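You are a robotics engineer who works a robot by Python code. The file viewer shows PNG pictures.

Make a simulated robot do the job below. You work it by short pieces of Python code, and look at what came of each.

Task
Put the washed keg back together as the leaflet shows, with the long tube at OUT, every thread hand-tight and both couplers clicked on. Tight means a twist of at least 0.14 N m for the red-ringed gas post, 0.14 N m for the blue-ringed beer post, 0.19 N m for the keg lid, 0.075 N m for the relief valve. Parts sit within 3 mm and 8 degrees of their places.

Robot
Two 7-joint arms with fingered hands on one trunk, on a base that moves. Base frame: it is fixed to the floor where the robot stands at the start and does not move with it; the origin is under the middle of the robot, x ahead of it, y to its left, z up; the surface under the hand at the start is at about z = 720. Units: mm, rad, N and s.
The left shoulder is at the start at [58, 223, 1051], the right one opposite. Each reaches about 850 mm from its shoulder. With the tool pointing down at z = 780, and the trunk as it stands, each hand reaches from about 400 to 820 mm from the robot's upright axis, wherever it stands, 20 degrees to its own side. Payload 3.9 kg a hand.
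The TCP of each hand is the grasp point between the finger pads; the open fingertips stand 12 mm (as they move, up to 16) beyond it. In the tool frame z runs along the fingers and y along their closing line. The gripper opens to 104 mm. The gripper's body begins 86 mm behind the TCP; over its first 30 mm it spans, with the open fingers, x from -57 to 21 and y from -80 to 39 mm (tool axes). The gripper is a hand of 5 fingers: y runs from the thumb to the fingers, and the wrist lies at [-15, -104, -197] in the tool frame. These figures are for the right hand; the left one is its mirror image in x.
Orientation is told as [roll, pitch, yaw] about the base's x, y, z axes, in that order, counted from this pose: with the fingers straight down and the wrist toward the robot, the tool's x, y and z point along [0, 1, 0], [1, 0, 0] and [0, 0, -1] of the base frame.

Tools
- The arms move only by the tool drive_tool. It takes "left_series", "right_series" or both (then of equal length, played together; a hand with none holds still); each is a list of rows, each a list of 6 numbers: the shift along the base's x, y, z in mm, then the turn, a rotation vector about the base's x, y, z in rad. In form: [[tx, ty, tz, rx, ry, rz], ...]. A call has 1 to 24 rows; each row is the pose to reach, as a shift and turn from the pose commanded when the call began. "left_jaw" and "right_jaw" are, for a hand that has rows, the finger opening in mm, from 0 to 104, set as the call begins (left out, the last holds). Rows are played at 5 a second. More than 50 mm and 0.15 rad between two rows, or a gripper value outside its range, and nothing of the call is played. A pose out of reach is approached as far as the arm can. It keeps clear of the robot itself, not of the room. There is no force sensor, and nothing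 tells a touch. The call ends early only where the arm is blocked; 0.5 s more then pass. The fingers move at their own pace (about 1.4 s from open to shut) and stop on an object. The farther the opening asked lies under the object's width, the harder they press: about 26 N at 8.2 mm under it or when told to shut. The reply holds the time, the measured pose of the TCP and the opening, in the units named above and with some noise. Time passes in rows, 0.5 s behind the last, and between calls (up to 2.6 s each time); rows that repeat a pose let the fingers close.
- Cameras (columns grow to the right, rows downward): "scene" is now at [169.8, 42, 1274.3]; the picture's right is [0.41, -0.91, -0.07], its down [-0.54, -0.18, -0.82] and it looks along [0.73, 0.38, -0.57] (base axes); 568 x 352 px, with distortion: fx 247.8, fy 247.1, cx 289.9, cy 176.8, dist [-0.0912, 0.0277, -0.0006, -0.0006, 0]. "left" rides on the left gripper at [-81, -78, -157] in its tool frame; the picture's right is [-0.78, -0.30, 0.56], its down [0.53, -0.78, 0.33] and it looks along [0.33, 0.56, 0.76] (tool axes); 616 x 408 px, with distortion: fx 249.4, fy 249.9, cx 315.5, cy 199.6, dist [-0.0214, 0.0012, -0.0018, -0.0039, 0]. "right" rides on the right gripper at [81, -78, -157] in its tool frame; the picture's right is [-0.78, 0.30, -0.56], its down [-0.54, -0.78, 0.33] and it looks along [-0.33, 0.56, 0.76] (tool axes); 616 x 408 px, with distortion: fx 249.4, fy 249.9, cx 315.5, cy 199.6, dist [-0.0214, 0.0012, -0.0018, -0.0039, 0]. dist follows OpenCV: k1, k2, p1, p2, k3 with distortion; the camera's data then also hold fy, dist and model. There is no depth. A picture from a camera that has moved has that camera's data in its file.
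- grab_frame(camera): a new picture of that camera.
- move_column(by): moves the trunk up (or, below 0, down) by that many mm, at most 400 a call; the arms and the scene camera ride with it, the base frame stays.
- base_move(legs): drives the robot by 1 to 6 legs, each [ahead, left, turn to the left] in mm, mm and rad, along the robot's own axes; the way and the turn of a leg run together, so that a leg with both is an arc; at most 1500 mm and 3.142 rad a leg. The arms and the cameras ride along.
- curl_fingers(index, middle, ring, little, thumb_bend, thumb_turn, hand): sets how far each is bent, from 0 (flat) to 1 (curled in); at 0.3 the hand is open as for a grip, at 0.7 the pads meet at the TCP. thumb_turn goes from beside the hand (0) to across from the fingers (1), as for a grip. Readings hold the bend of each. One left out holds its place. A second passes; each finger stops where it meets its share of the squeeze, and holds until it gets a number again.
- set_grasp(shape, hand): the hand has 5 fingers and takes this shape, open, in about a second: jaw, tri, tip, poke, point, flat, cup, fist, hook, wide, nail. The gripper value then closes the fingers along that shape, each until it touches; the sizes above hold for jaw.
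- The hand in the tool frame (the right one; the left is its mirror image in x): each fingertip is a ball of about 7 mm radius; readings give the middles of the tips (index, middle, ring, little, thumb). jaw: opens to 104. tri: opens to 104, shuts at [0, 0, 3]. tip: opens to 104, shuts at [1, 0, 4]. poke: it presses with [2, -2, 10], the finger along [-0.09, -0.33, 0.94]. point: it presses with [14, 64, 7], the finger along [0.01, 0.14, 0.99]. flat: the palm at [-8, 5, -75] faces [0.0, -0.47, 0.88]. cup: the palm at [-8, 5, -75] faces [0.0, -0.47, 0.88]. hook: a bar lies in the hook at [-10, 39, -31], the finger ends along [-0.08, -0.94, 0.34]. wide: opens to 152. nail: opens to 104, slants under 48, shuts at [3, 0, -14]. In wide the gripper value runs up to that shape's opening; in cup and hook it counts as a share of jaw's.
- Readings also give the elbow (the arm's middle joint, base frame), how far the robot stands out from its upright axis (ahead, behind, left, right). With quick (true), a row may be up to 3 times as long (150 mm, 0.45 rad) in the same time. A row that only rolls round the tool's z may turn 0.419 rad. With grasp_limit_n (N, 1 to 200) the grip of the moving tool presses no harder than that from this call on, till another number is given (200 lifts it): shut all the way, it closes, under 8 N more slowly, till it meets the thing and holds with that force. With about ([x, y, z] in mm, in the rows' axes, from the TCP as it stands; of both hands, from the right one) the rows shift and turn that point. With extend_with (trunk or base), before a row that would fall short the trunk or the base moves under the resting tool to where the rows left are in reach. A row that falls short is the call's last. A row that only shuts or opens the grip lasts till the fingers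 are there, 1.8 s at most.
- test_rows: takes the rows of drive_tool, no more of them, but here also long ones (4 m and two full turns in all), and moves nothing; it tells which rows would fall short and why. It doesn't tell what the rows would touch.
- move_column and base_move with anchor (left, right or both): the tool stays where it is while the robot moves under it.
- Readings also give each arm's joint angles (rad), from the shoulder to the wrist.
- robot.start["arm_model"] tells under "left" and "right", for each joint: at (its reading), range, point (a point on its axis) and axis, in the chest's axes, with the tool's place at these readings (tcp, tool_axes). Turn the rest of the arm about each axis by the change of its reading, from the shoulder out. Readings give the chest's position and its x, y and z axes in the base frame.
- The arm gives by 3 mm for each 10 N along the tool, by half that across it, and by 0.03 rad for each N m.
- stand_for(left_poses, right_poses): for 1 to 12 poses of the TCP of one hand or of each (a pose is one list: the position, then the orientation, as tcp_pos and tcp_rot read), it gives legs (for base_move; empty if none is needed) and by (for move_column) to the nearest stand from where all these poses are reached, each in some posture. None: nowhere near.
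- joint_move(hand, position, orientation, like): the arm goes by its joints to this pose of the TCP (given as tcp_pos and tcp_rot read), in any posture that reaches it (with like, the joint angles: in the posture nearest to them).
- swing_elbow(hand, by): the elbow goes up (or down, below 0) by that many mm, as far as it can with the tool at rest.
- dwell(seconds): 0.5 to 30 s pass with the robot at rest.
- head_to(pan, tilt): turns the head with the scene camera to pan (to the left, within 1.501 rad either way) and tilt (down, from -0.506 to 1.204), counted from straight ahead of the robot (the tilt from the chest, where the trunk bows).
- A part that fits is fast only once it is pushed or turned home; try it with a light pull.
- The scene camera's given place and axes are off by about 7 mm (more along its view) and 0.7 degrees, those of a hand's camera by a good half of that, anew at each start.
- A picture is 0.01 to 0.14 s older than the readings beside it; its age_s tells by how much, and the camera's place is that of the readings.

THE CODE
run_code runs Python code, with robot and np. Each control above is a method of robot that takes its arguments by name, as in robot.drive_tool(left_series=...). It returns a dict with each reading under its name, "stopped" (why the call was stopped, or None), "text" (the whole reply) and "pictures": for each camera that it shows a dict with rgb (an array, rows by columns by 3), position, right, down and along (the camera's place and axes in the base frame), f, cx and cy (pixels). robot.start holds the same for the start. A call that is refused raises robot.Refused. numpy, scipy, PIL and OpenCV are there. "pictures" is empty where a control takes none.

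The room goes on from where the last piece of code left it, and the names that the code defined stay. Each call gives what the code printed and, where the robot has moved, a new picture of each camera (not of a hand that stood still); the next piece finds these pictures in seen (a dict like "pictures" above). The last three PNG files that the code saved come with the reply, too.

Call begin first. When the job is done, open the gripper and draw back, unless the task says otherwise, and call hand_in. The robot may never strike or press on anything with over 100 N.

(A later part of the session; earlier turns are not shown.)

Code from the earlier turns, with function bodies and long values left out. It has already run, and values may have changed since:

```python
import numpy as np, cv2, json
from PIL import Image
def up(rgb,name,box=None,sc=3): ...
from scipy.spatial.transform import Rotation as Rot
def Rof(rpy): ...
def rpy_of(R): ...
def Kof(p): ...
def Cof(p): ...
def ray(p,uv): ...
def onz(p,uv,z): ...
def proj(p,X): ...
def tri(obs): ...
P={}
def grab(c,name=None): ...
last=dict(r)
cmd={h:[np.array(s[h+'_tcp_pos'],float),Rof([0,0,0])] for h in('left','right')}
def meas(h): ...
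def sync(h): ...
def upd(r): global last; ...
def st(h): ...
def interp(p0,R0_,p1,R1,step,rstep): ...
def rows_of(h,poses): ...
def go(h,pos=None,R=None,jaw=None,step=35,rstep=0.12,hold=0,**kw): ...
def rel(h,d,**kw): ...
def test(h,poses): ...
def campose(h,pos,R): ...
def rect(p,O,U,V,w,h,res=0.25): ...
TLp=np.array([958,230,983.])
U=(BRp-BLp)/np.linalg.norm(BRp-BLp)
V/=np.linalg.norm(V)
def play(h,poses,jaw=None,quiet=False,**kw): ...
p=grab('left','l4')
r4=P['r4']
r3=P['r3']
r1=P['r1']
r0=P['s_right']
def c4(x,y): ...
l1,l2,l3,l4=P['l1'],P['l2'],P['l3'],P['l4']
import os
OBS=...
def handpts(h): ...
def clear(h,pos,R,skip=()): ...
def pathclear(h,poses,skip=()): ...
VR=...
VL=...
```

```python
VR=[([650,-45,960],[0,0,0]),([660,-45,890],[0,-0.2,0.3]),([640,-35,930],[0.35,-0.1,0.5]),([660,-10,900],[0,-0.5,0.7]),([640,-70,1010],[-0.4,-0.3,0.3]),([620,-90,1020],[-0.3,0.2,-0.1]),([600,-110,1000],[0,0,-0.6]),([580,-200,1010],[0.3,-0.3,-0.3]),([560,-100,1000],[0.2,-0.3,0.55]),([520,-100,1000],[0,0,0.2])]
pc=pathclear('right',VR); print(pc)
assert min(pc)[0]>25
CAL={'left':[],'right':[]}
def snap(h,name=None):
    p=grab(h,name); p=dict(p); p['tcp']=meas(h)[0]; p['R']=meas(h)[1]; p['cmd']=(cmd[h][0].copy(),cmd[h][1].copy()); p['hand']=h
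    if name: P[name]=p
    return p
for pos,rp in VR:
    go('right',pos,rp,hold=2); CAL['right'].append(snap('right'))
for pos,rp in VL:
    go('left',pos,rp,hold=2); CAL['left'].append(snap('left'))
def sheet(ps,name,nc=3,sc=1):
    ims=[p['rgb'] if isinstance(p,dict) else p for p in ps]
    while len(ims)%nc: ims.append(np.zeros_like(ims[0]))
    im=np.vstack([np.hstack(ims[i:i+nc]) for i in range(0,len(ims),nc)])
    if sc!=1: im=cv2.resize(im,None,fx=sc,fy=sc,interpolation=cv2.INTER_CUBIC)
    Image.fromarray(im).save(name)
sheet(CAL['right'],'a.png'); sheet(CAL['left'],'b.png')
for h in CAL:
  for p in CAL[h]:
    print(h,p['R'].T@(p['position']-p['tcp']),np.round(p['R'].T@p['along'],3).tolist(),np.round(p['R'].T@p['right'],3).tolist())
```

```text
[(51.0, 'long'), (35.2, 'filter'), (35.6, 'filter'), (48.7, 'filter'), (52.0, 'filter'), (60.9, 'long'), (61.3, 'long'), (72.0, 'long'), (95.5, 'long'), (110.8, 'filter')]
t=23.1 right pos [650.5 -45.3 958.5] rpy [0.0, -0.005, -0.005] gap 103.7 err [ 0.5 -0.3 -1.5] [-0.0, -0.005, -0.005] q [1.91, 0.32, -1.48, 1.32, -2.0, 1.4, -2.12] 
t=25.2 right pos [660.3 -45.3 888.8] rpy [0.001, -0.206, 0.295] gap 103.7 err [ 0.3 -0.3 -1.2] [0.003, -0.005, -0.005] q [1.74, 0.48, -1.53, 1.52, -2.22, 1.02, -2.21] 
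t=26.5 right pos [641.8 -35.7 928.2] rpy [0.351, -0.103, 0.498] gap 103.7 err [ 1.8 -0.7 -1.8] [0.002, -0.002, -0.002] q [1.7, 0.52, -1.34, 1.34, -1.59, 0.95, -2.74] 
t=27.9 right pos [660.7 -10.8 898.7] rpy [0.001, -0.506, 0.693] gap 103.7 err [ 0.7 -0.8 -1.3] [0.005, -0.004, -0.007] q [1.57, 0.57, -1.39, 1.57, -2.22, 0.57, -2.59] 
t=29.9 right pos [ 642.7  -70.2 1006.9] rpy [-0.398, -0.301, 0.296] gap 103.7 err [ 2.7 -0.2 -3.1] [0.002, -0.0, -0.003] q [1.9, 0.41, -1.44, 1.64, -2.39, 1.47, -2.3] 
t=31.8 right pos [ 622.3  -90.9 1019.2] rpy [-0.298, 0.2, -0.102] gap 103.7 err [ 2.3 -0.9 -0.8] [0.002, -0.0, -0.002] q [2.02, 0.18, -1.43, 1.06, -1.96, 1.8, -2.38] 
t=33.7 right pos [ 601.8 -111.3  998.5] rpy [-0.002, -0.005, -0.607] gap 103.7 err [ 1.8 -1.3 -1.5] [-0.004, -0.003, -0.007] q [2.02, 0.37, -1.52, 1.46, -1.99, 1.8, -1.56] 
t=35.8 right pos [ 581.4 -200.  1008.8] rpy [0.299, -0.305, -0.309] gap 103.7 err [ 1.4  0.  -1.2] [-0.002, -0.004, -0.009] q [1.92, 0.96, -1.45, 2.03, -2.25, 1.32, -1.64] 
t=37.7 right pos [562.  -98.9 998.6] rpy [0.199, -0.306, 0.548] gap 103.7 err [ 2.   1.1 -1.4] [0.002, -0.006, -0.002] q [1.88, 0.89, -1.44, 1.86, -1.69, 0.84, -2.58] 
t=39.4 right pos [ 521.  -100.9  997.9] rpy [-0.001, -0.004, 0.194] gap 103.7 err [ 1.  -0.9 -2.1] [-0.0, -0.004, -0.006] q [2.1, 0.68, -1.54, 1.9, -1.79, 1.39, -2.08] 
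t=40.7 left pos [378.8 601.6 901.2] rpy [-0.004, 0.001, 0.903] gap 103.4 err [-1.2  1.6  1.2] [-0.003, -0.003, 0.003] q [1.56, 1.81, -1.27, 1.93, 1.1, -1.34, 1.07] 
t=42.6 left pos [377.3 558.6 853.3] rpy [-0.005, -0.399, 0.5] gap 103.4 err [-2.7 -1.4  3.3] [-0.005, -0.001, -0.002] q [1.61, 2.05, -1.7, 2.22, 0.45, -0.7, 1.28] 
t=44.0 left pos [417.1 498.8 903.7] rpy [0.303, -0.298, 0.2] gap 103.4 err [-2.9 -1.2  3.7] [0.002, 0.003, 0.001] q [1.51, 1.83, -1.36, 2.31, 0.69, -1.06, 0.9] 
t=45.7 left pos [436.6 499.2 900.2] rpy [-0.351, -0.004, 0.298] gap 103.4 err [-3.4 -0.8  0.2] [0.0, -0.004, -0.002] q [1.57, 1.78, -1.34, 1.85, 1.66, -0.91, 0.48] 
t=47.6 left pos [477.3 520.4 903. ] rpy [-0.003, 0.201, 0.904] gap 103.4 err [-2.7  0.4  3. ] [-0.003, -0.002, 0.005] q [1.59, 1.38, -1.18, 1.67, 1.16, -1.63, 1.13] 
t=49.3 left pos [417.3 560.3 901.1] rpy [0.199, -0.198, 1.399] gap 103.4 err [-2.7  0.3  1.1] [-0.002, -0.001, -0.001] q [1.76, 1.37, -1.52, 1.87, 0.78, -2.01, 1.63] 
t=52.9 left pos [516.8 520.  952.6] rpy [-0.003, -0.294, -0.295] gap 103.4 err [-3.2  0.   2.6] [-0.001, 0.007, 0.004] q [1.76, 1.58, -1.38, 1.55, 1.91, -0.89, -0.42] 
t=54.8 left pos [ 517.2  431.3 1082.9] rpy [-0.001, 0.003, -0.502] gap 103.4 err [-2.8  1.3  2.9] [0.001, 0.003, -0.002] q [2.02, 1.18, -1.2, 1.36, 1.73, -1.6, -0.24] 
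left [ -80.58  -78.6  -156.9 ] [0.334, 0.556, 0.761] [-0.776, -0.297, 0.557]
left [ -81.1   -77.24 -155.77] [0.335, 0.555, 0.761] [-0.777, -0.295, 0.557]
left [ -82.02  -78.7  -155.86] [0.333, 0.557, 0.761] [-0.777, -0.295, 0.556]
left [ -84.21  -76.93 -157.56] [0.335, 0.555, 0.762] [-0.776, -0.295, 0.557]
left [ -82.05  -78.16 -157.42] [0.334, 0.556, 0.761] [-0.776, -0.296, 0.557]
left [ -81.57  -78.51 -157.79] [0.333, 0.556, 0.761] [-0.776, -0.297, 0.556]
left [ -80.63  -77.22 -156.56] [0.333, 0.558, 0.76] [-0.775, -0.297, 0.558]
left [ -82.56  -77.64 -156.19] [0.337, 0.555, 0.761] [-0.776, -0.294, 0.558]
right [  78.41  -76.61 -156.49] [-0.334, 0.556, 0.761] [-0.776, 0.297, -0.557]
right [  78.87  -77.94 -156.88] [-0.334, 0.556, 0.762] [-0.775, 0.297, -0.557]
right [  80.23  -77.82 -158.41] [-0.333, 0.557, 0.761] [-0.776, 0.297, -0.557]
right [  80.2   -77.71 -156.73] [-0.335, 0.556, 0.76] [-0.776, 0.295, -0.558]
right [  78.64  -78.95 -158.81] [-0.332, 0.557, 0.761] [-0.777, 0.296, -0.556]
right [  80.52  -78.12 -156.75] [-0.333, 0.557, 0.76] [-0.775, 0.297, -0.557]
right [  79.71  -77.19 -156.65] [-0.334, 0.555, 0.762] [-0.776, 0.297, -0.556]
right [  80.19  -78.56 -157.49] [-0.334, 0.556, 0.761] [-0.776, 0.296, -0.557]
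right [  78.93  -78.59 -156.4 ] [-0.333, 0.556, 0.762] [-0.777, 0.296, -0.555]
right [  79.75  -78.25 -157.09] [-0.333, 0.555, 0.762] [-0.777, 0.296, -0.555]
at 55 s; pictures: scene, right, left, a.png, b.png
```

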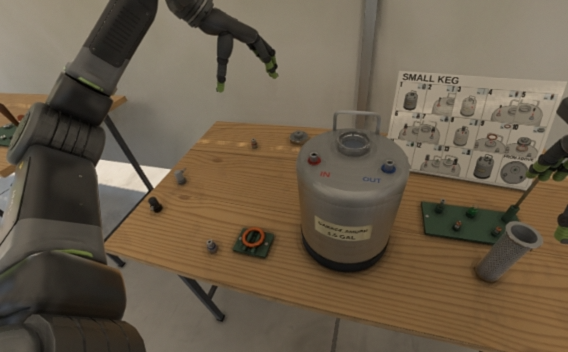

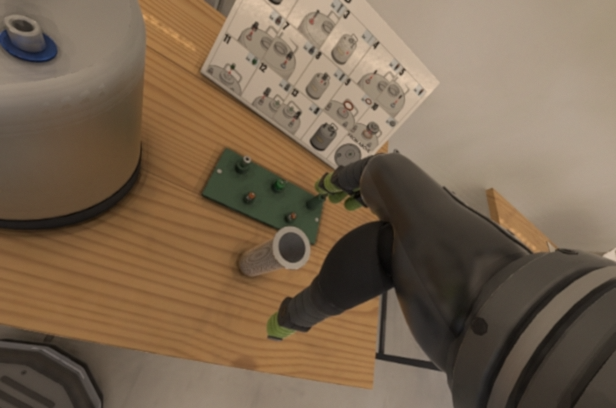

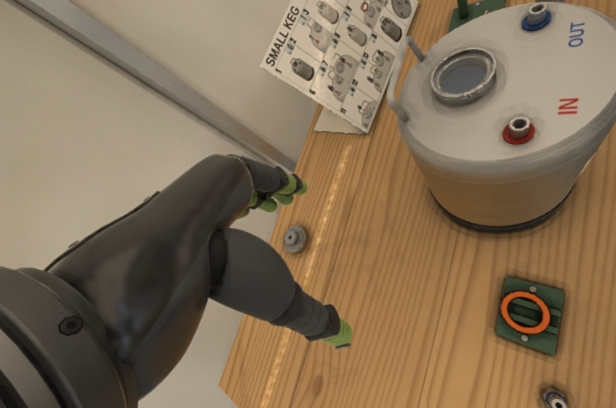

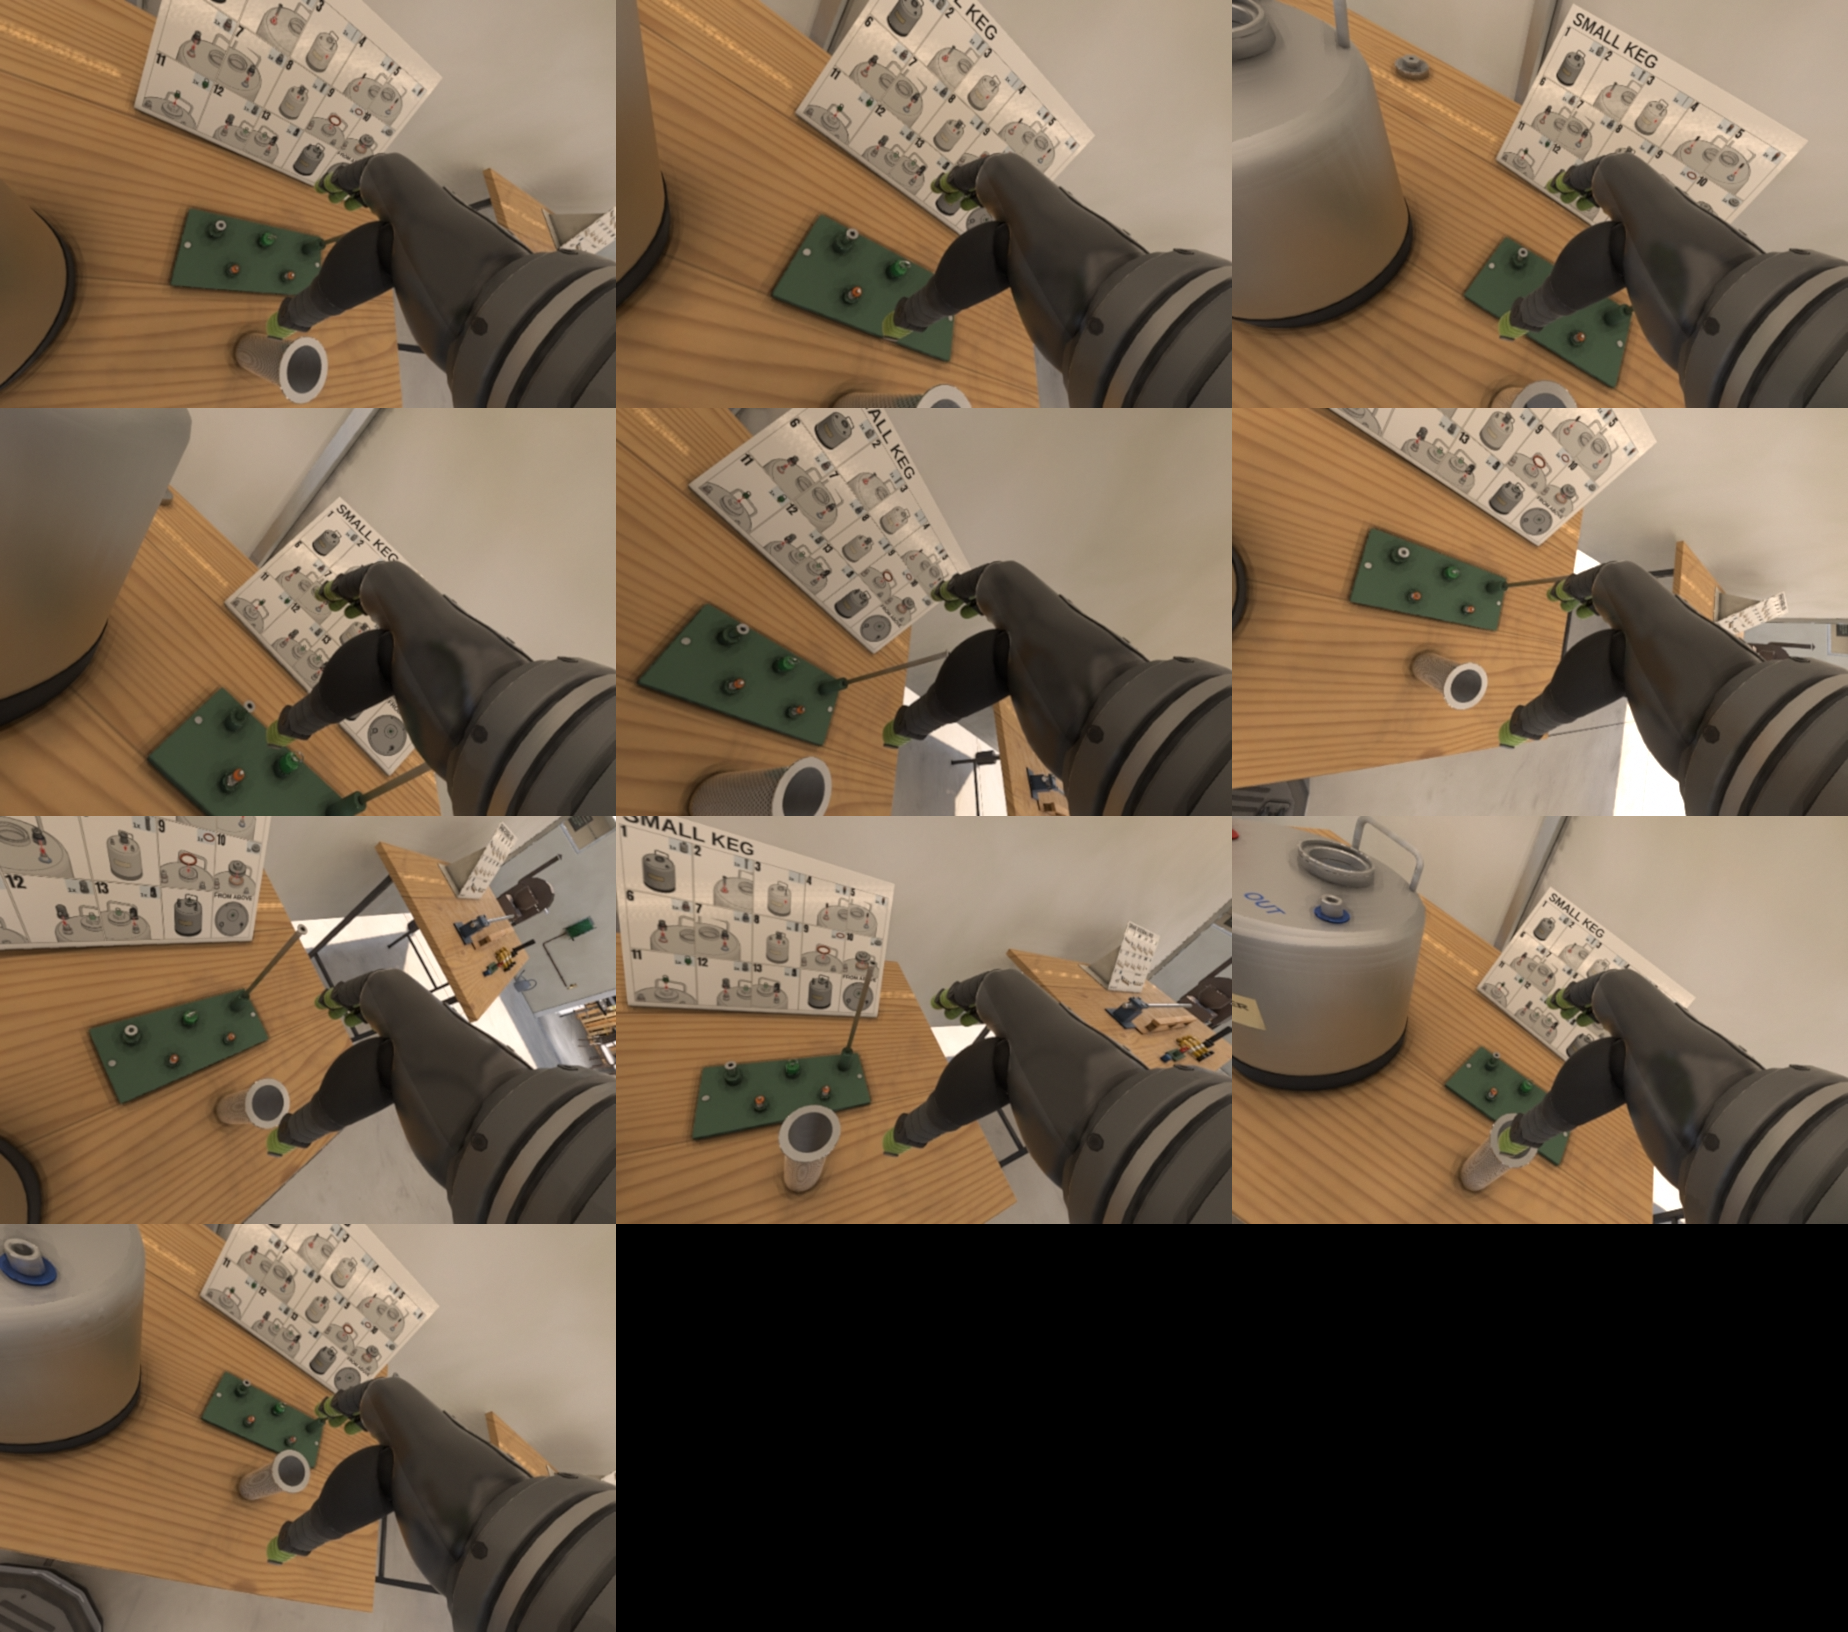

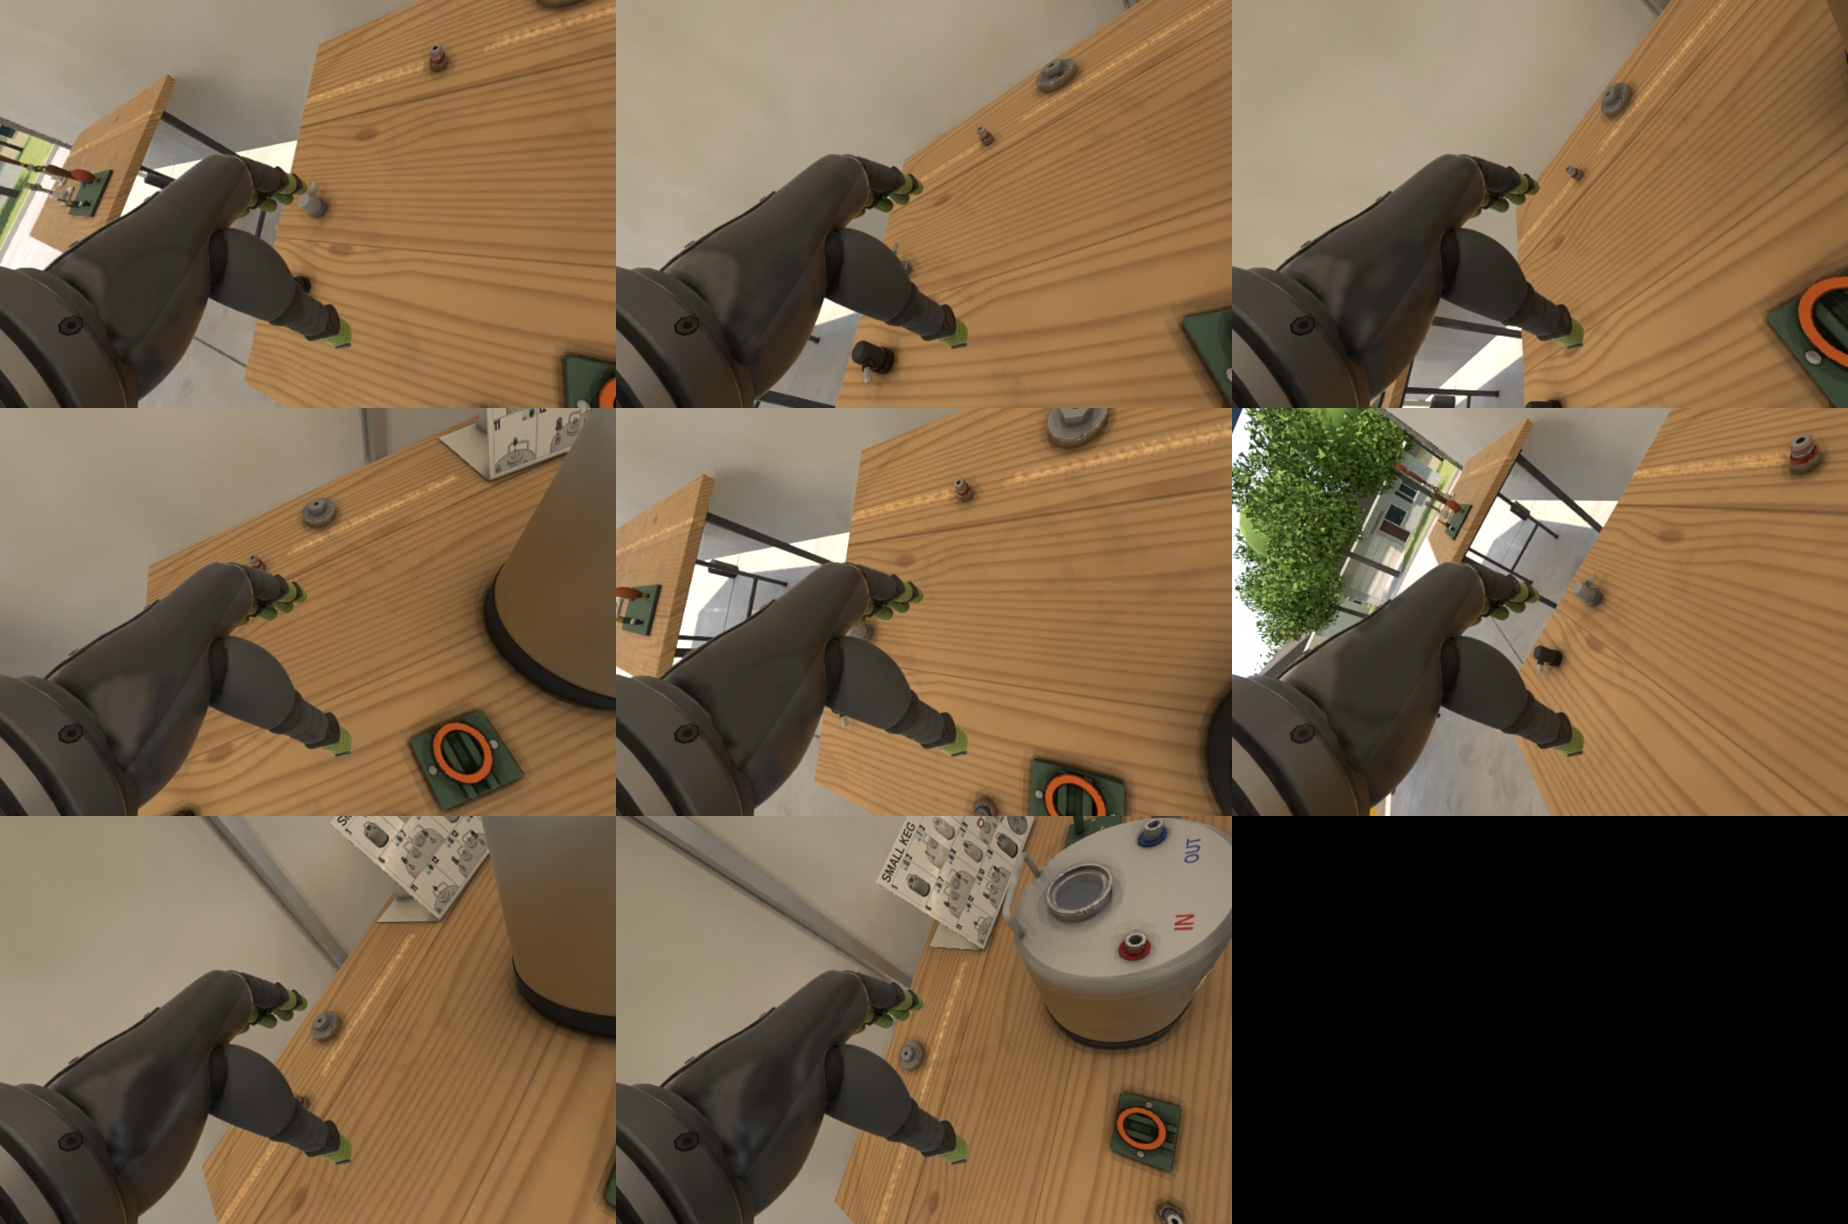

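```python
from scipy.optimize import least_squares
from scipy.sparse import lil_matrix
def projC(pos,C,p,X):
    Xc=(X-pos)@C.T
    x=Xc[...,0]/Xc[...,2];y=Xc[...,1]/Xc[...,2];k1,k2,p1,p2,k3=p['dist'];r2=x*x+y*y
    f=1+k1*r2+k2*r2*r2
    return np.stack([(x*f+2*p1*x*y+p2*(r2+2*x*x))*p['f']+p['cx'],(y*f+p1*(r2+2*y*y)+2*p2*x*y)*p['fy']+p['cy']],-1),Xc[...,2]
def handmask(h):
    m=np.full((408,616),255,np.uint8)
    if h=='right': poly=[(308,178),(345,155),(385,145),(415,152),(535,240),(616,250),(616,408),(440,408),(440,370),(390,305),(295,345),(258,345),(262,310),(310,280),(330,235),(355,218),(312,205)]
    else: poly=[(314,180),(280,158),(235,147),(200,150),(40,260),(0,260),(0,408),(150,408),(215,312),(300,345),(345,356),(360,330),(335,300),(295,275),(270,235),(262,220),(305,205)]
    cv2.fillPoly(m,[np.array(poly,np.int32)],0); return cv2.erode(m,np.ones((7,7),np.uint8))
HM={h:handmask(h) for h in('left','right')}
views=[]
for k in('s_right','r1','r2','r3','r4'): q=dict(P[k]);q['hand']='right';views.append(q)
views+=CAL['right']
for k in('s_left','l1','l2','l3','l4'): q=dict(P[k]);q['hand']='left';views.append(q)
views+=CAL['left']
sift=cv2.SIFT_create(contrastThreshold=0.015)
def feats(p):
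    g=cv2.cvtColor(p['rgb'],cv2.COLOR_RGB2GRAY); g=cv2.resize(g,None,fx=2,fy=2,interpolation=cv2.INTER_CUBIC)
    m=cv2.resize(HM[p['hand']],None,fx=2,fy=2,interpolation=cv2.INTER_NEAREST) if p['hand'] in HM else None
    k,d=sift.detectAndCompute(g,m)
    return (np.array([x.pt for x in k])-0.25+.5)/2-.5,d
def rays(p,uv):
    n=cv2.undistortPointsIter(np.array(uv,float).reshape(-1,1,2),Kof(p),np.array(p['dist'],float),None,None,(3,30,1e-9))[:,0]
    d=np.c_[n,np.ones(len(n))]@Cof(p); return d/np.linalg.norm(d,axis=1)[:,None]
F=[feats(p) for p in views]; print([len(f[0]) for f in F])
RY=[rays(p,f[0]) for p,f in zip(views,F)]
bf=cv2.BFMatcher()
par={}
def find(a):
    while par.setdefault(a,a)!=a: par[a]=par[par[a]]; a=par[a]
    return a
nm=0
for i in range(len(views)):
  for j in range(i+1,len(views)):
    ms=bf.knnMatch(F[i][1],F[j][1],k=2)
    b=views[j]['position']-views[i]['position']
    for m,n in ms:
        if m.distance<0.7*n.distance:
            d1=RY[i][m.queryIdx];d2=RY[j][m.trainIdx];nn=np.cross(b,d1);nn/=np.linalg.norm(nn)
            if abs(nn@d2)<0.03: par[find((i,m.queryIdx))]=find((j,m.trainIdx));nm+=1
tr={}
for a in list(par): tr.setdefault(find(a),[]).append(a)
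tracks=[]
for t in tr.values():
    d={}
    bad=False
    for i,k in t:
        if i in d and np.linalg.norm(d[i]-F[i][0][k])>1: bad=True
        d[i]=F[i][0][k]
    if bad or len(d)<3: continue
    X,e=tri([(views[i],uv) for i,uv in d.items()])
    res=max(np.linalg.norm(proj(views[i],X)-uv) for i,uv in d.items())
    if res<8 and np.linalg.norm(X-[600,200,800])<2500: tracks.append((X,d))
print(nm,len(tracks),[sum(i in d for X,d in tracks) for i in range(len(views))])
```

```text
[1449, 1425, 1295, 1770, 1571, 1604, 1541, 1402, 785, 1619, 1448, 1791, 1786, 1117, 1303, 1481, 2111, 2100, 1206, 1296, 1357, 1047, 1090, 1120, 1425, 4329, 1143, 1924]
34291 1671 [471, 530, 545, 629, 619, 542, 507, 434, 225, 610, 445, 329, 612, 274, 473, 244, 477, 406, 115, 78, 110, 54, 76, 121, 113, 74, 222, 380]
at 55 s; pictures: none, as the robot has not moved
```

```python
def BA(views,tracks,hands=('right','left'),sp=0.6,sr=0.0015,iters=8,x0=None,verbose=True):
    nv=len(views);npt=len(tracks)
    vi=np.array([i for X,d in tracks for i in d]);pi=np.array([k for k,(X,d) in enumerate(tracks) for i in d]);uv=np.array([u for X,d in tracks for u in d.values()])
    Xs=np.array([X for X,d in tracks]); C0=np.array([Cof(p) for p in views]);P0=np.array([p['position'] for p in views],float)
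    hi=np.array([hands.index(p['hand']) for p in views]); nh=len(hands)
    th=np.zeros(6*nh+6*nv)
    def cams(th):
        m=th[:6*nh].reshape(nh,6)[hi]+th[6*nh:].reshape(nv,6)
        pos=P0+np.einsum('nij,ni->nj',C0,m[:,:3]); C=np.einsum('nji,njk->nik',Rot.from_rotvec(m[:,3:]).as_matrix(),C0); return pos,C
    def res(th,Xs):
        pos,C=cams(th); out=np.zeros_like(uv)
        for i in range(nv):
            s_=vi==i
            if s_.any(): out[s_]=projC(pos[i],C[i],views[i],Xs[pi[s_]])[0]-uv[s_]
        return out
    sig=np.r_[np.tile([6,6,6,.012,.012,.012],nh),np.tile([sp]*3+[sr]*3,nv)]
    for it in range(iters):
        r0=res(th,Xs); e=np.linalg.norm(r0,axis=1); c=max(0.5,3/(it+1)); w=1/(1+(e/c)**2)/0.4**2
        Jc=np.zeros((len(uv),2,6));Jp=np.zeros((len(uv),2,3))
        for k in range(6):
            d=np.zeros_like(th);h_=1e-3 if k<3 else 1e-6; d[6*nh+k::6]=h_; Jc[:,:,k]=(res(th+d,Xs)-r0)/h_
        for k in range(3):
            d=np.zeros(3);d[k]=1e-3;Jp[:,:,k]=(res(th,Xs+d)-r0)/1e-3
        Hcc=np.zeros((nv,6,6));np.add.at(Hcc,vi,np.einsum('n,nai,naj->nij',w,Jc,Jc))
        gc=np.zeros((nv,6));np.add.at(gc,vi,np.einsum('n,nai,na->ni',w,Jc,r0))
        Hpp=np.zeros((npt,3,3));np.add.at(Hpp,pi,np.einsum('n,nai,naj->nij',w,Jp,Jp));Hpp+=np.eye(3)*1e-5
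        gp=np.zeros((npt,3));np.add.at(gp,pi,np.einsum('n,nai,na->ni',w,Jp,r0))
        W=np.zeros((npt,nv,6,3));W[pi,vi]=np.einsum('n,nai,naj->nij',w,Jc,Jp);W=W.reshape(npt,nv*6,3)
        Hi=np.linalg.inv(Hpp);Y=W@Hi
        S=-(Y.transpose(1,0,2).reshape(nv*6,-1)@W.transpose(1,0,2).reshape(nv*6,-1).T)
        for i in range(nv): S[6*i:6*i+6,6*i:6*i+6]+=Hcc[i]
        g=gc.ravel()-np.einsum('nij,nj->i',Y,gp)
        T=np.zeros((6*nv,len(th)));T[:,6*nh:]=np.eye(6*nv)
        for i in range(nv): T[6*i:6*i+6,6*hi[i]:6*hi[i]+6]=np.eye(6)
        A=T.T@S@T+np.diag(1/sig**2);dth=-np.linalg.solve(A,T.T@g+th/sig**2)
        Xs=Xs-np.einsum('nij,nj->ni',Hi,gp+np.einsum('nij,i->nj',W,T@dth));th=th+dth
    e=np.linalg.norm(res(th,Xs),axis=1);sd=np.sqrt(np.diag(np.linalg.inv(A)))
    if verbose:
        print('median res',np.median(e))
        for k,h in enumerate(hands): print(h,th[6*k:6*k+3],th[6*k+3:6*k+6]*1000,'sd',sd[6*k:6*k+3],sd[6*k+3:6*k+6]*1000)
        pv=th[6*nh:].reshape(nv,6); print('per view rms',pv[:,:3].std(0),pv[:,3:].std(0)*1000)
    return th,Xs,cams(th)
th,Xs,(cp,cC)=BA(views,tracks)
print(np.c_[th[12:].reshape(-1,6)[:,:3],th[12:].reshape(-1,6)[:,3:]*1000])
tb=Xs[(abs(Xs[:,2]-720)<6)&(Xs[:,0]<800)]; print(len(tb),np.median(tb[:,2]))
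```

```text
median res 0.20491540076307263
right [ 4.2   0.2  -3.66] [ 1.58  0.09 -2.64] sd [0.58 0.45 0.49] [0.99 0.85 0.77]
left [ 3.68 -3.11  2.57] [-8.17  3.48 -2.19] sd [0.53 0.5  0.55] [0.89 0.98 0.82]
per view rms [0.6  0.32 0.49] [0.93 0.85 1.07]
[[ 0.66  0.17 -0.15 -0.22  0.07 -1.03]
 [ 0.36 -0.39  0.77 -0.38  0.96 -3.74]
 [ 1.58 -0.43 -0.54  2.61  1.93 -0.08]
 [ 0.74  0.52  0.07 -1.15  1.12 -0.85]
 [-0.29  0.52 -0.51  0.33 -0.99  0.56]
 [-0.79 -0.29 -0.82 -0.64 -0.64  0.1 ]
 [-0.9  -0.29 -0.04  0.94 -0.89  1.12]
 [-0.4   0.46  0.37 -1.01 -0.89  2.58]
 [ 0.1  -0.24  0.32  0.03 -0.21  0.41]
 [-1.   -0.15  0.84 -0.85 -0.19  0.13]
 [-0.31  0.12 -0.78  0.38  0.3   0.15]
 [-0.69  0.14 -0.69  0.97  0.03  0.7 ]
 [ 0.73  0.48  0.98 -1.01 -0.58  0.69]
 [ 0.04 -0.18 -0.49 -0.6  -0.08 -0.1 ]
 [ 0.21 -0.43  0.64  0.63  0.07 -0.69]
 [ 0.08  0.41 -0.05 -0.28 -1.17  0.53]
 [ 0.27 -0.39  0.46  0.87  0.4  -1.35]
 [ 0.83  0.02 -0.61 -2.2   0.4   1.15]
 [-0.69  0.02 -0.14 -0.5  -2.19 -0.6 ]
 [-0.21  0.29  0.03 -0.02 -0.18 -0.74]
 [ 0.58 -0.31  0.44 -0.    0.97  0.86]
 [-0.05  0.14 -0.31 -0.2   1.02  0.38]
 [-0.05 -0.3  -0.25  0.13 -0.2   0.17]
 [-0.99  0.37  0.34 -0.18 -0.68 -0.77]
 [ 0.21  0.14 -0.08  0.33  0.33  0.3 ]
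 [-0.03  0.1  -0.16  0.81  0.22  0.48]
 [ 0.27 -0.37  0.2  -0.52  1.35  0.06]
 [-0.17 -0.16  0.14  1.64 -0.22 -0.51]]
324 719.6248646847486
at 55 s; pictures: none, as the robot has not moved
```

```python
MOUNT={'right':th[0:6].copy(),'left':th[6:12].copy(),'scene':np.zeros(6)}
def fix(p,h=None):
    h=h or p['hand']; m=MOUNT[h]; C0=Cof(p); q=dict(p); q['raw']=(np.array(p['position']),C0)
    q['position']=np.array(p['position'])+C0.T@m[:3]; C=Rot.from_rotvec(m[3:]).as_matrix().T@C0
    q['right'],q['down'],q['along']=C; q['hand']=h; return q
VW=[]
for p,a,C in zip(views,cp,cC):
    q=dict(p);q['position']=a;q['right'],q['down'],q['along']=C;VW.append(q)
def circ(c,r,n=48,axis=(0,0,1)):
    a=np.array(axis,float);a/=np.linalg.norm(a);u=np.cross(a,[1,0,0] if abs(a[0])<.9 else [0,1,0]);u/=np.linalg.norm(u);v=np.cross(a,u)
    t=np.linspace(0,2*np.pi,n+1);return np.array(c,float)+r*(np.outer(np.cos(t),u)+np.outer(np.sin(t),v))
def vcam(p,X,half=25,N=400,curves=(),upv=(0,0,1),gain=1.0,ticks=True,gamma=1.0):
    """virtual pinhole view centred on X, upright, 'half' mm half-width at X. returns image, view dict"""
    X=np.array(X,float);o=np.array(p['position'],float);a=X-o;D=np.linalg.norm(a);a/=D
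    rt=np.cross(a,upv);rt/=np.linalg.norm(rt);dn=np.cross(a,rt);f=N/2*D/half
    u,v=np.meshgrid((np.arange(N)-N/2)/f,(np.arange(N)-N/2)/f)
    W=o+100*(a+u[...,None]*rt+v[...,None]*dn)
    uv,z=projC(o,Cof(p),p,W)
    im=cv2.remap(p['rgb'].astype(np.float32),uv[...,0].astype(np.float32),uv[...,1].astype(np.float32),cv2.INTER_CUBIC)
    im=np.clip(255*(np.clip(im,0,255)/255)**gamma*gain,0,255).astype(np.uint8)
    q=dict(position=o,right=rt,down=dn,along=a,f=f,fy=f,cx=N/2,cy=N/2,dist=np.zeros(5),rgb=im.copy())
    cols=[(0,255,255),(255,255,0),(255,0,255),(0,255,0)]
    for k,cu in enumerate(curves):
        w=np.atleast_2d(proj(q,cu))
        if len(w)>10:
            for x in w: cv2.circle(im,(int(x[0]*16),int(x[1]*16)),14,cols[k%4],-1,cv2.LINE_AA,4)
        elif len(w)==1: cv2.drawMarker(im,(int(round(w[0,0])),int(round(w[0,1]))),cols[k%4],cv2.MARKER_CROSS,9,1)
        else: cv2.polylines(im,[(w*16).astype(np.int32)],False,cols[k%4],1,cv2.LINE_AA,4)
    if ticks:
        for t in range(-int(half)//5*5+5,int(half),5):
            x=int(round(N/2+t*N/2/half));L=12 if t==0 else 6
            cv2.line(im,(x,0),(x,L),(255,255,255),1);cv2.line(im,(0,x),(L,x),(255,255,255),1)
    return im,q
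def visible(p,X):
    uv,z=projC(np.array(p['position']),Cof(p),p,np.array(X,float))
    return z>0 and 8<uv[0]<608 and 8<uv[1]<400 and (p['hand'] not in HM or HM[p['hand']][int(uv[1]),int(uv[0])]>0)
def multi(ps,X,name,half=25,N=400,nc=4,**kw):
    o=[vcam(p,X,half,N,**kw) for p in ps]; sheet([a for a,b in o],name,nc=min(nc,len(o))); return [b for a,b in o]
def nearest(X,n=8,vs=None):
    vs=[p for p in (vs or VW) if visible(p,X)]; return sorted(vs,key=lambda p:np.linalg.norm(p['position']-X))[:n]
Qa=multi(nearest([702,3,755]),[702,3,750],'a.png',half=30,gamma=0.7)
Qb=multi(nearest([662,-47,745]),[662,-47,742],'b.png',half=25,gamma=0.7)
Qc=multi(nearest([726,-73,745]),[726,-73,745],'c.png',half=25,gamma=0.7)
```

```text
at 55 s; pictures: a.png, b.png, c.png
```

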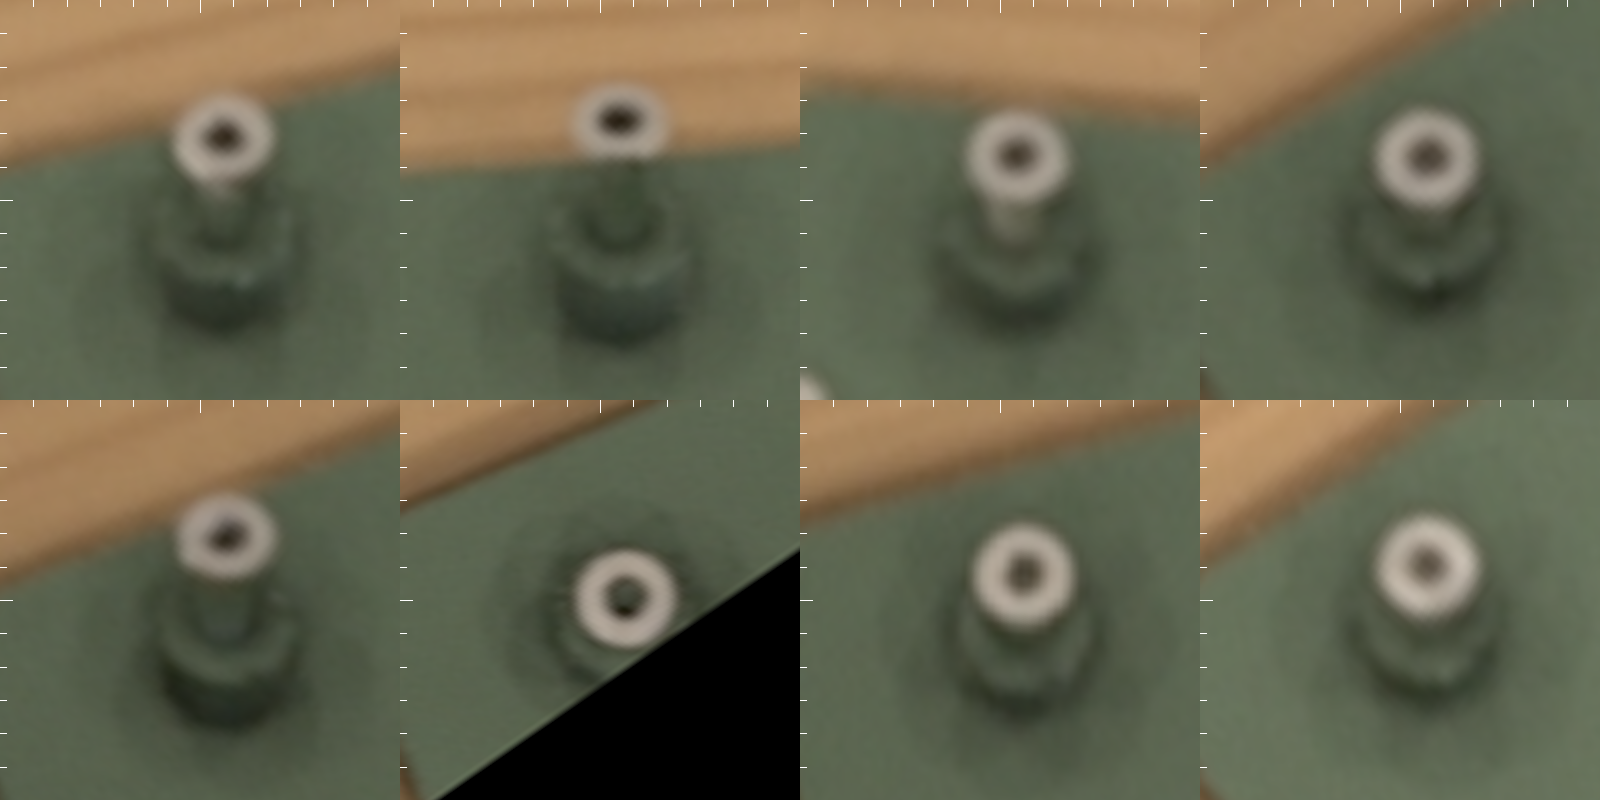

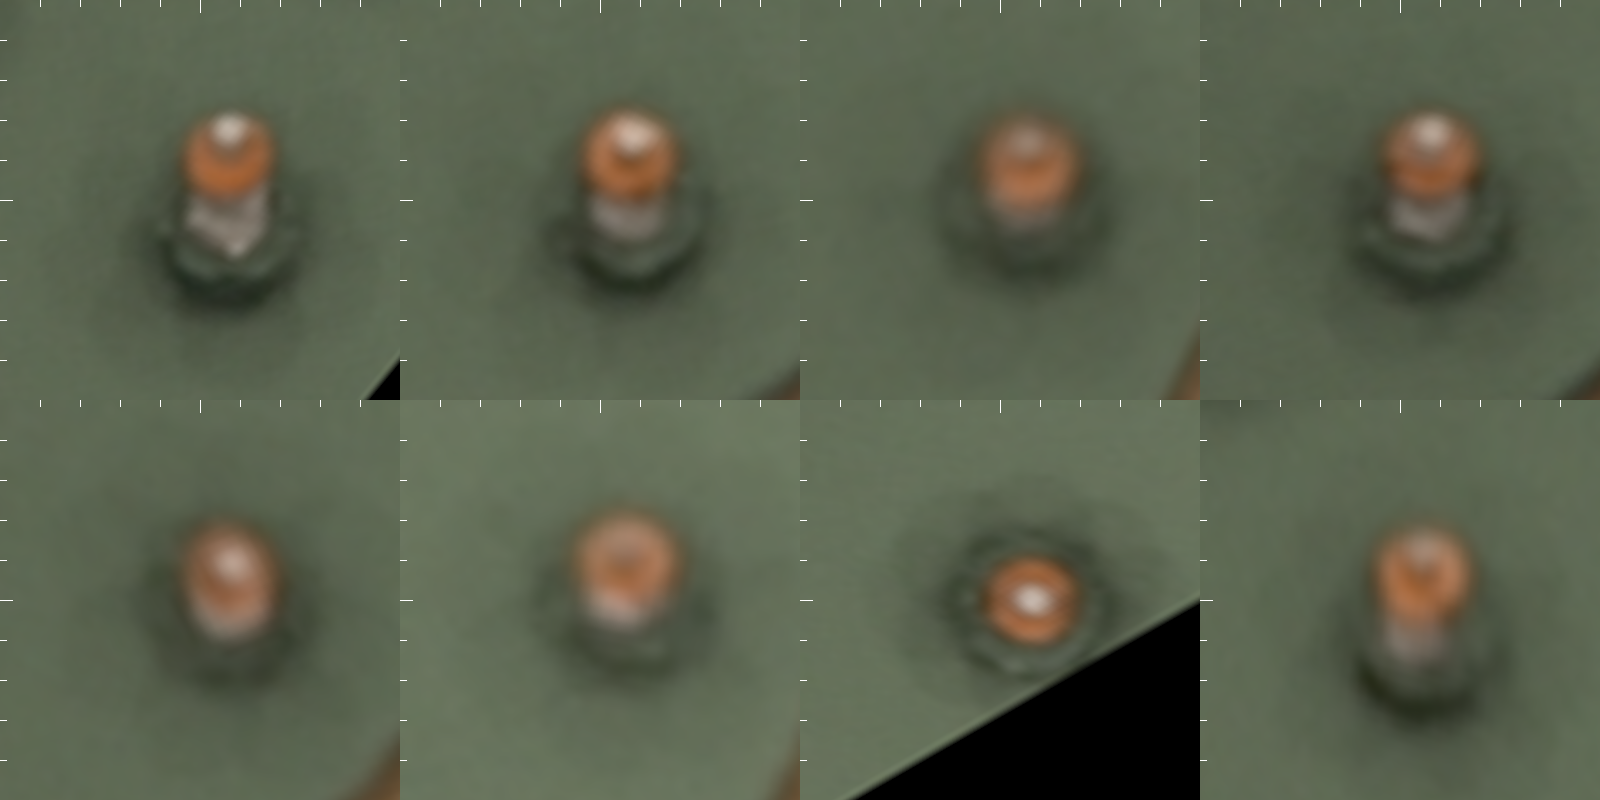

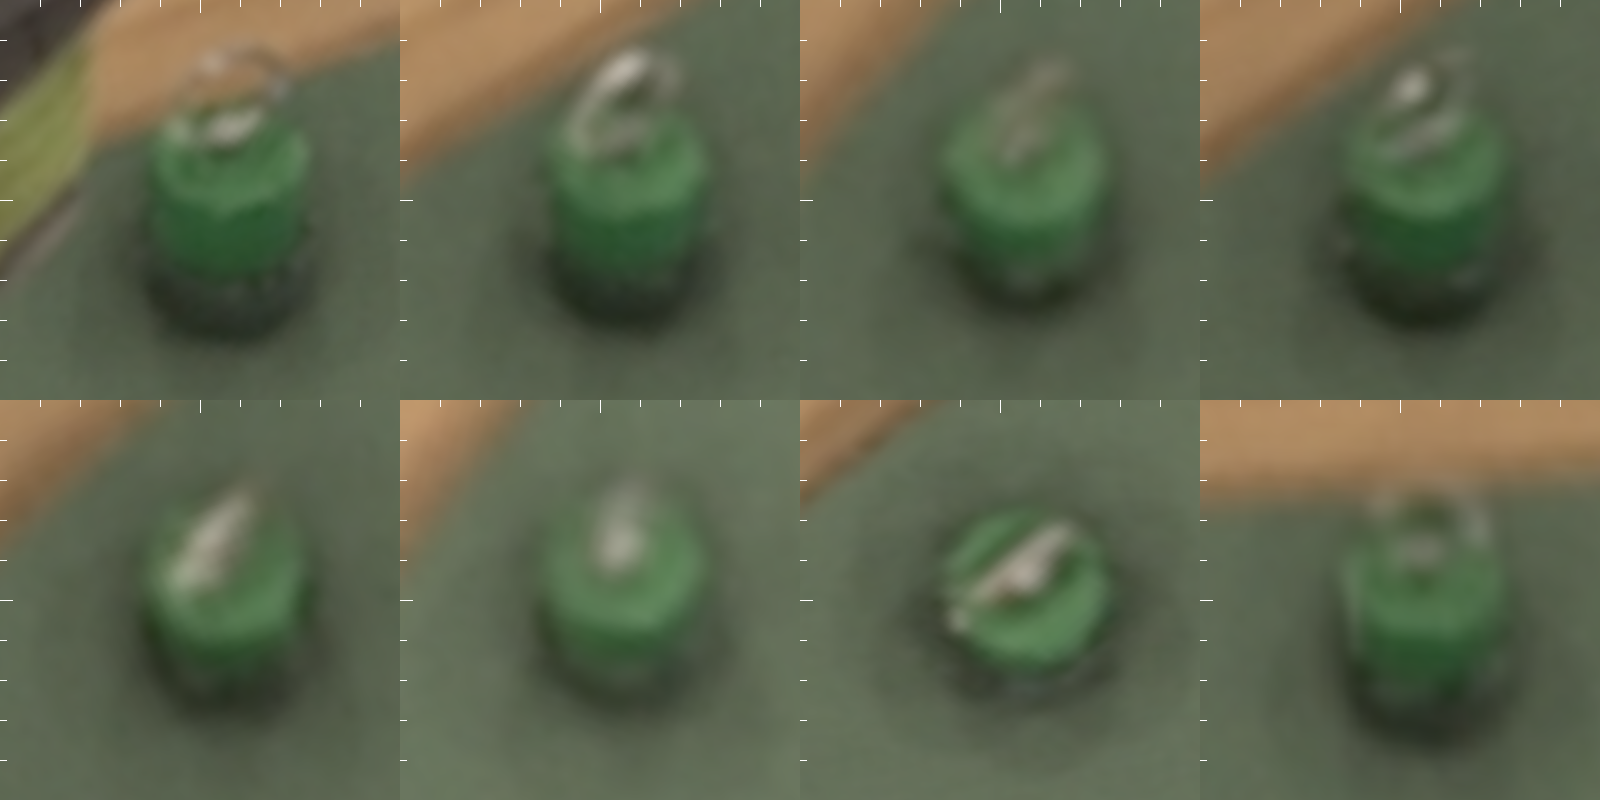

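```python
def triq(Q,pts,N=400,nc=4,pr=True):
    obs=[]
    for x,y in pts:
        k=int(y//N)*nc+int(x//N); obs.append((Q[k],(x%N,y%N)))
    X,e=tri(obs)
    if pr: print(X,e)
    return X
short_top=triq(Qa,[(224,137),(619,120),(1017,155),(1427,157),(226,537),(626,598),(1024,574),(1428,566)])
short_sock=triq(Qa,[(222,232),(618,235),(1019,243),(1427,230),(224,630),(1022,636),(1428,628)])
pop1_pin=triq(Qb,[(230,129),(633,133),(1028,140),(1431,131),(230,562),(626,553),(1033,600),(1423,550)])
pop1_or=triq(Qb,[(229,155),(631,155),(1029,162),(1431,153),(229,578),(627,564),(1032,601),(1423,575)])
valve_top=triq(Qc,[(230,155),(629,160),(1026,163),(1427,160),(226,570),(623,570),(1027,586),(1424,575)])
Qa=multi(nearest([738,-153,970]),[738,-153,970],'a.png',half=25,gamma=0.7)
Qb=multi(nearest([690,-132,745]),[690,-132,742],'b.png',half=25,gamma=0.7)
Qc=multi(nearest([464,246,988],4)+nearest([505,118,988],4),[464,246,985],'c.png',half=25)
Qc=[vcam(p,[464,246,985],25) for p in nearest([464,246,988],4)]+[vcam(p,[505,118,985],25) for p in nearest([505,118,988],4)]
sheet([a for a,b in Qc],'c.png',4);Qc=[b for a,b in Qc]
```

```text
[699.9   -0.47 771.04] [0.08 0.23 0.27 0.2  0.26 0.1  0.11 0.15]
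[697.86  -0.57 746.99] [0.42 0.45 1.38 0.55 0.46 0.49 0.59]
[660.78 -50.53 759.87] [0.12 0.36 0.43 0.07 0.08 0.75 0.29 0.08]
[660.61 -50.46 754.1 ] [0.11 0.44 0.24 0.15 0.46 0.32 0.26 0.28]
[725.02 -76.2  753.25] [0.59 0.22 0.02 0.14 0.21 0.71 0.03 0.08]
at 55 s; pictures: a.png, b.png, c.png
```

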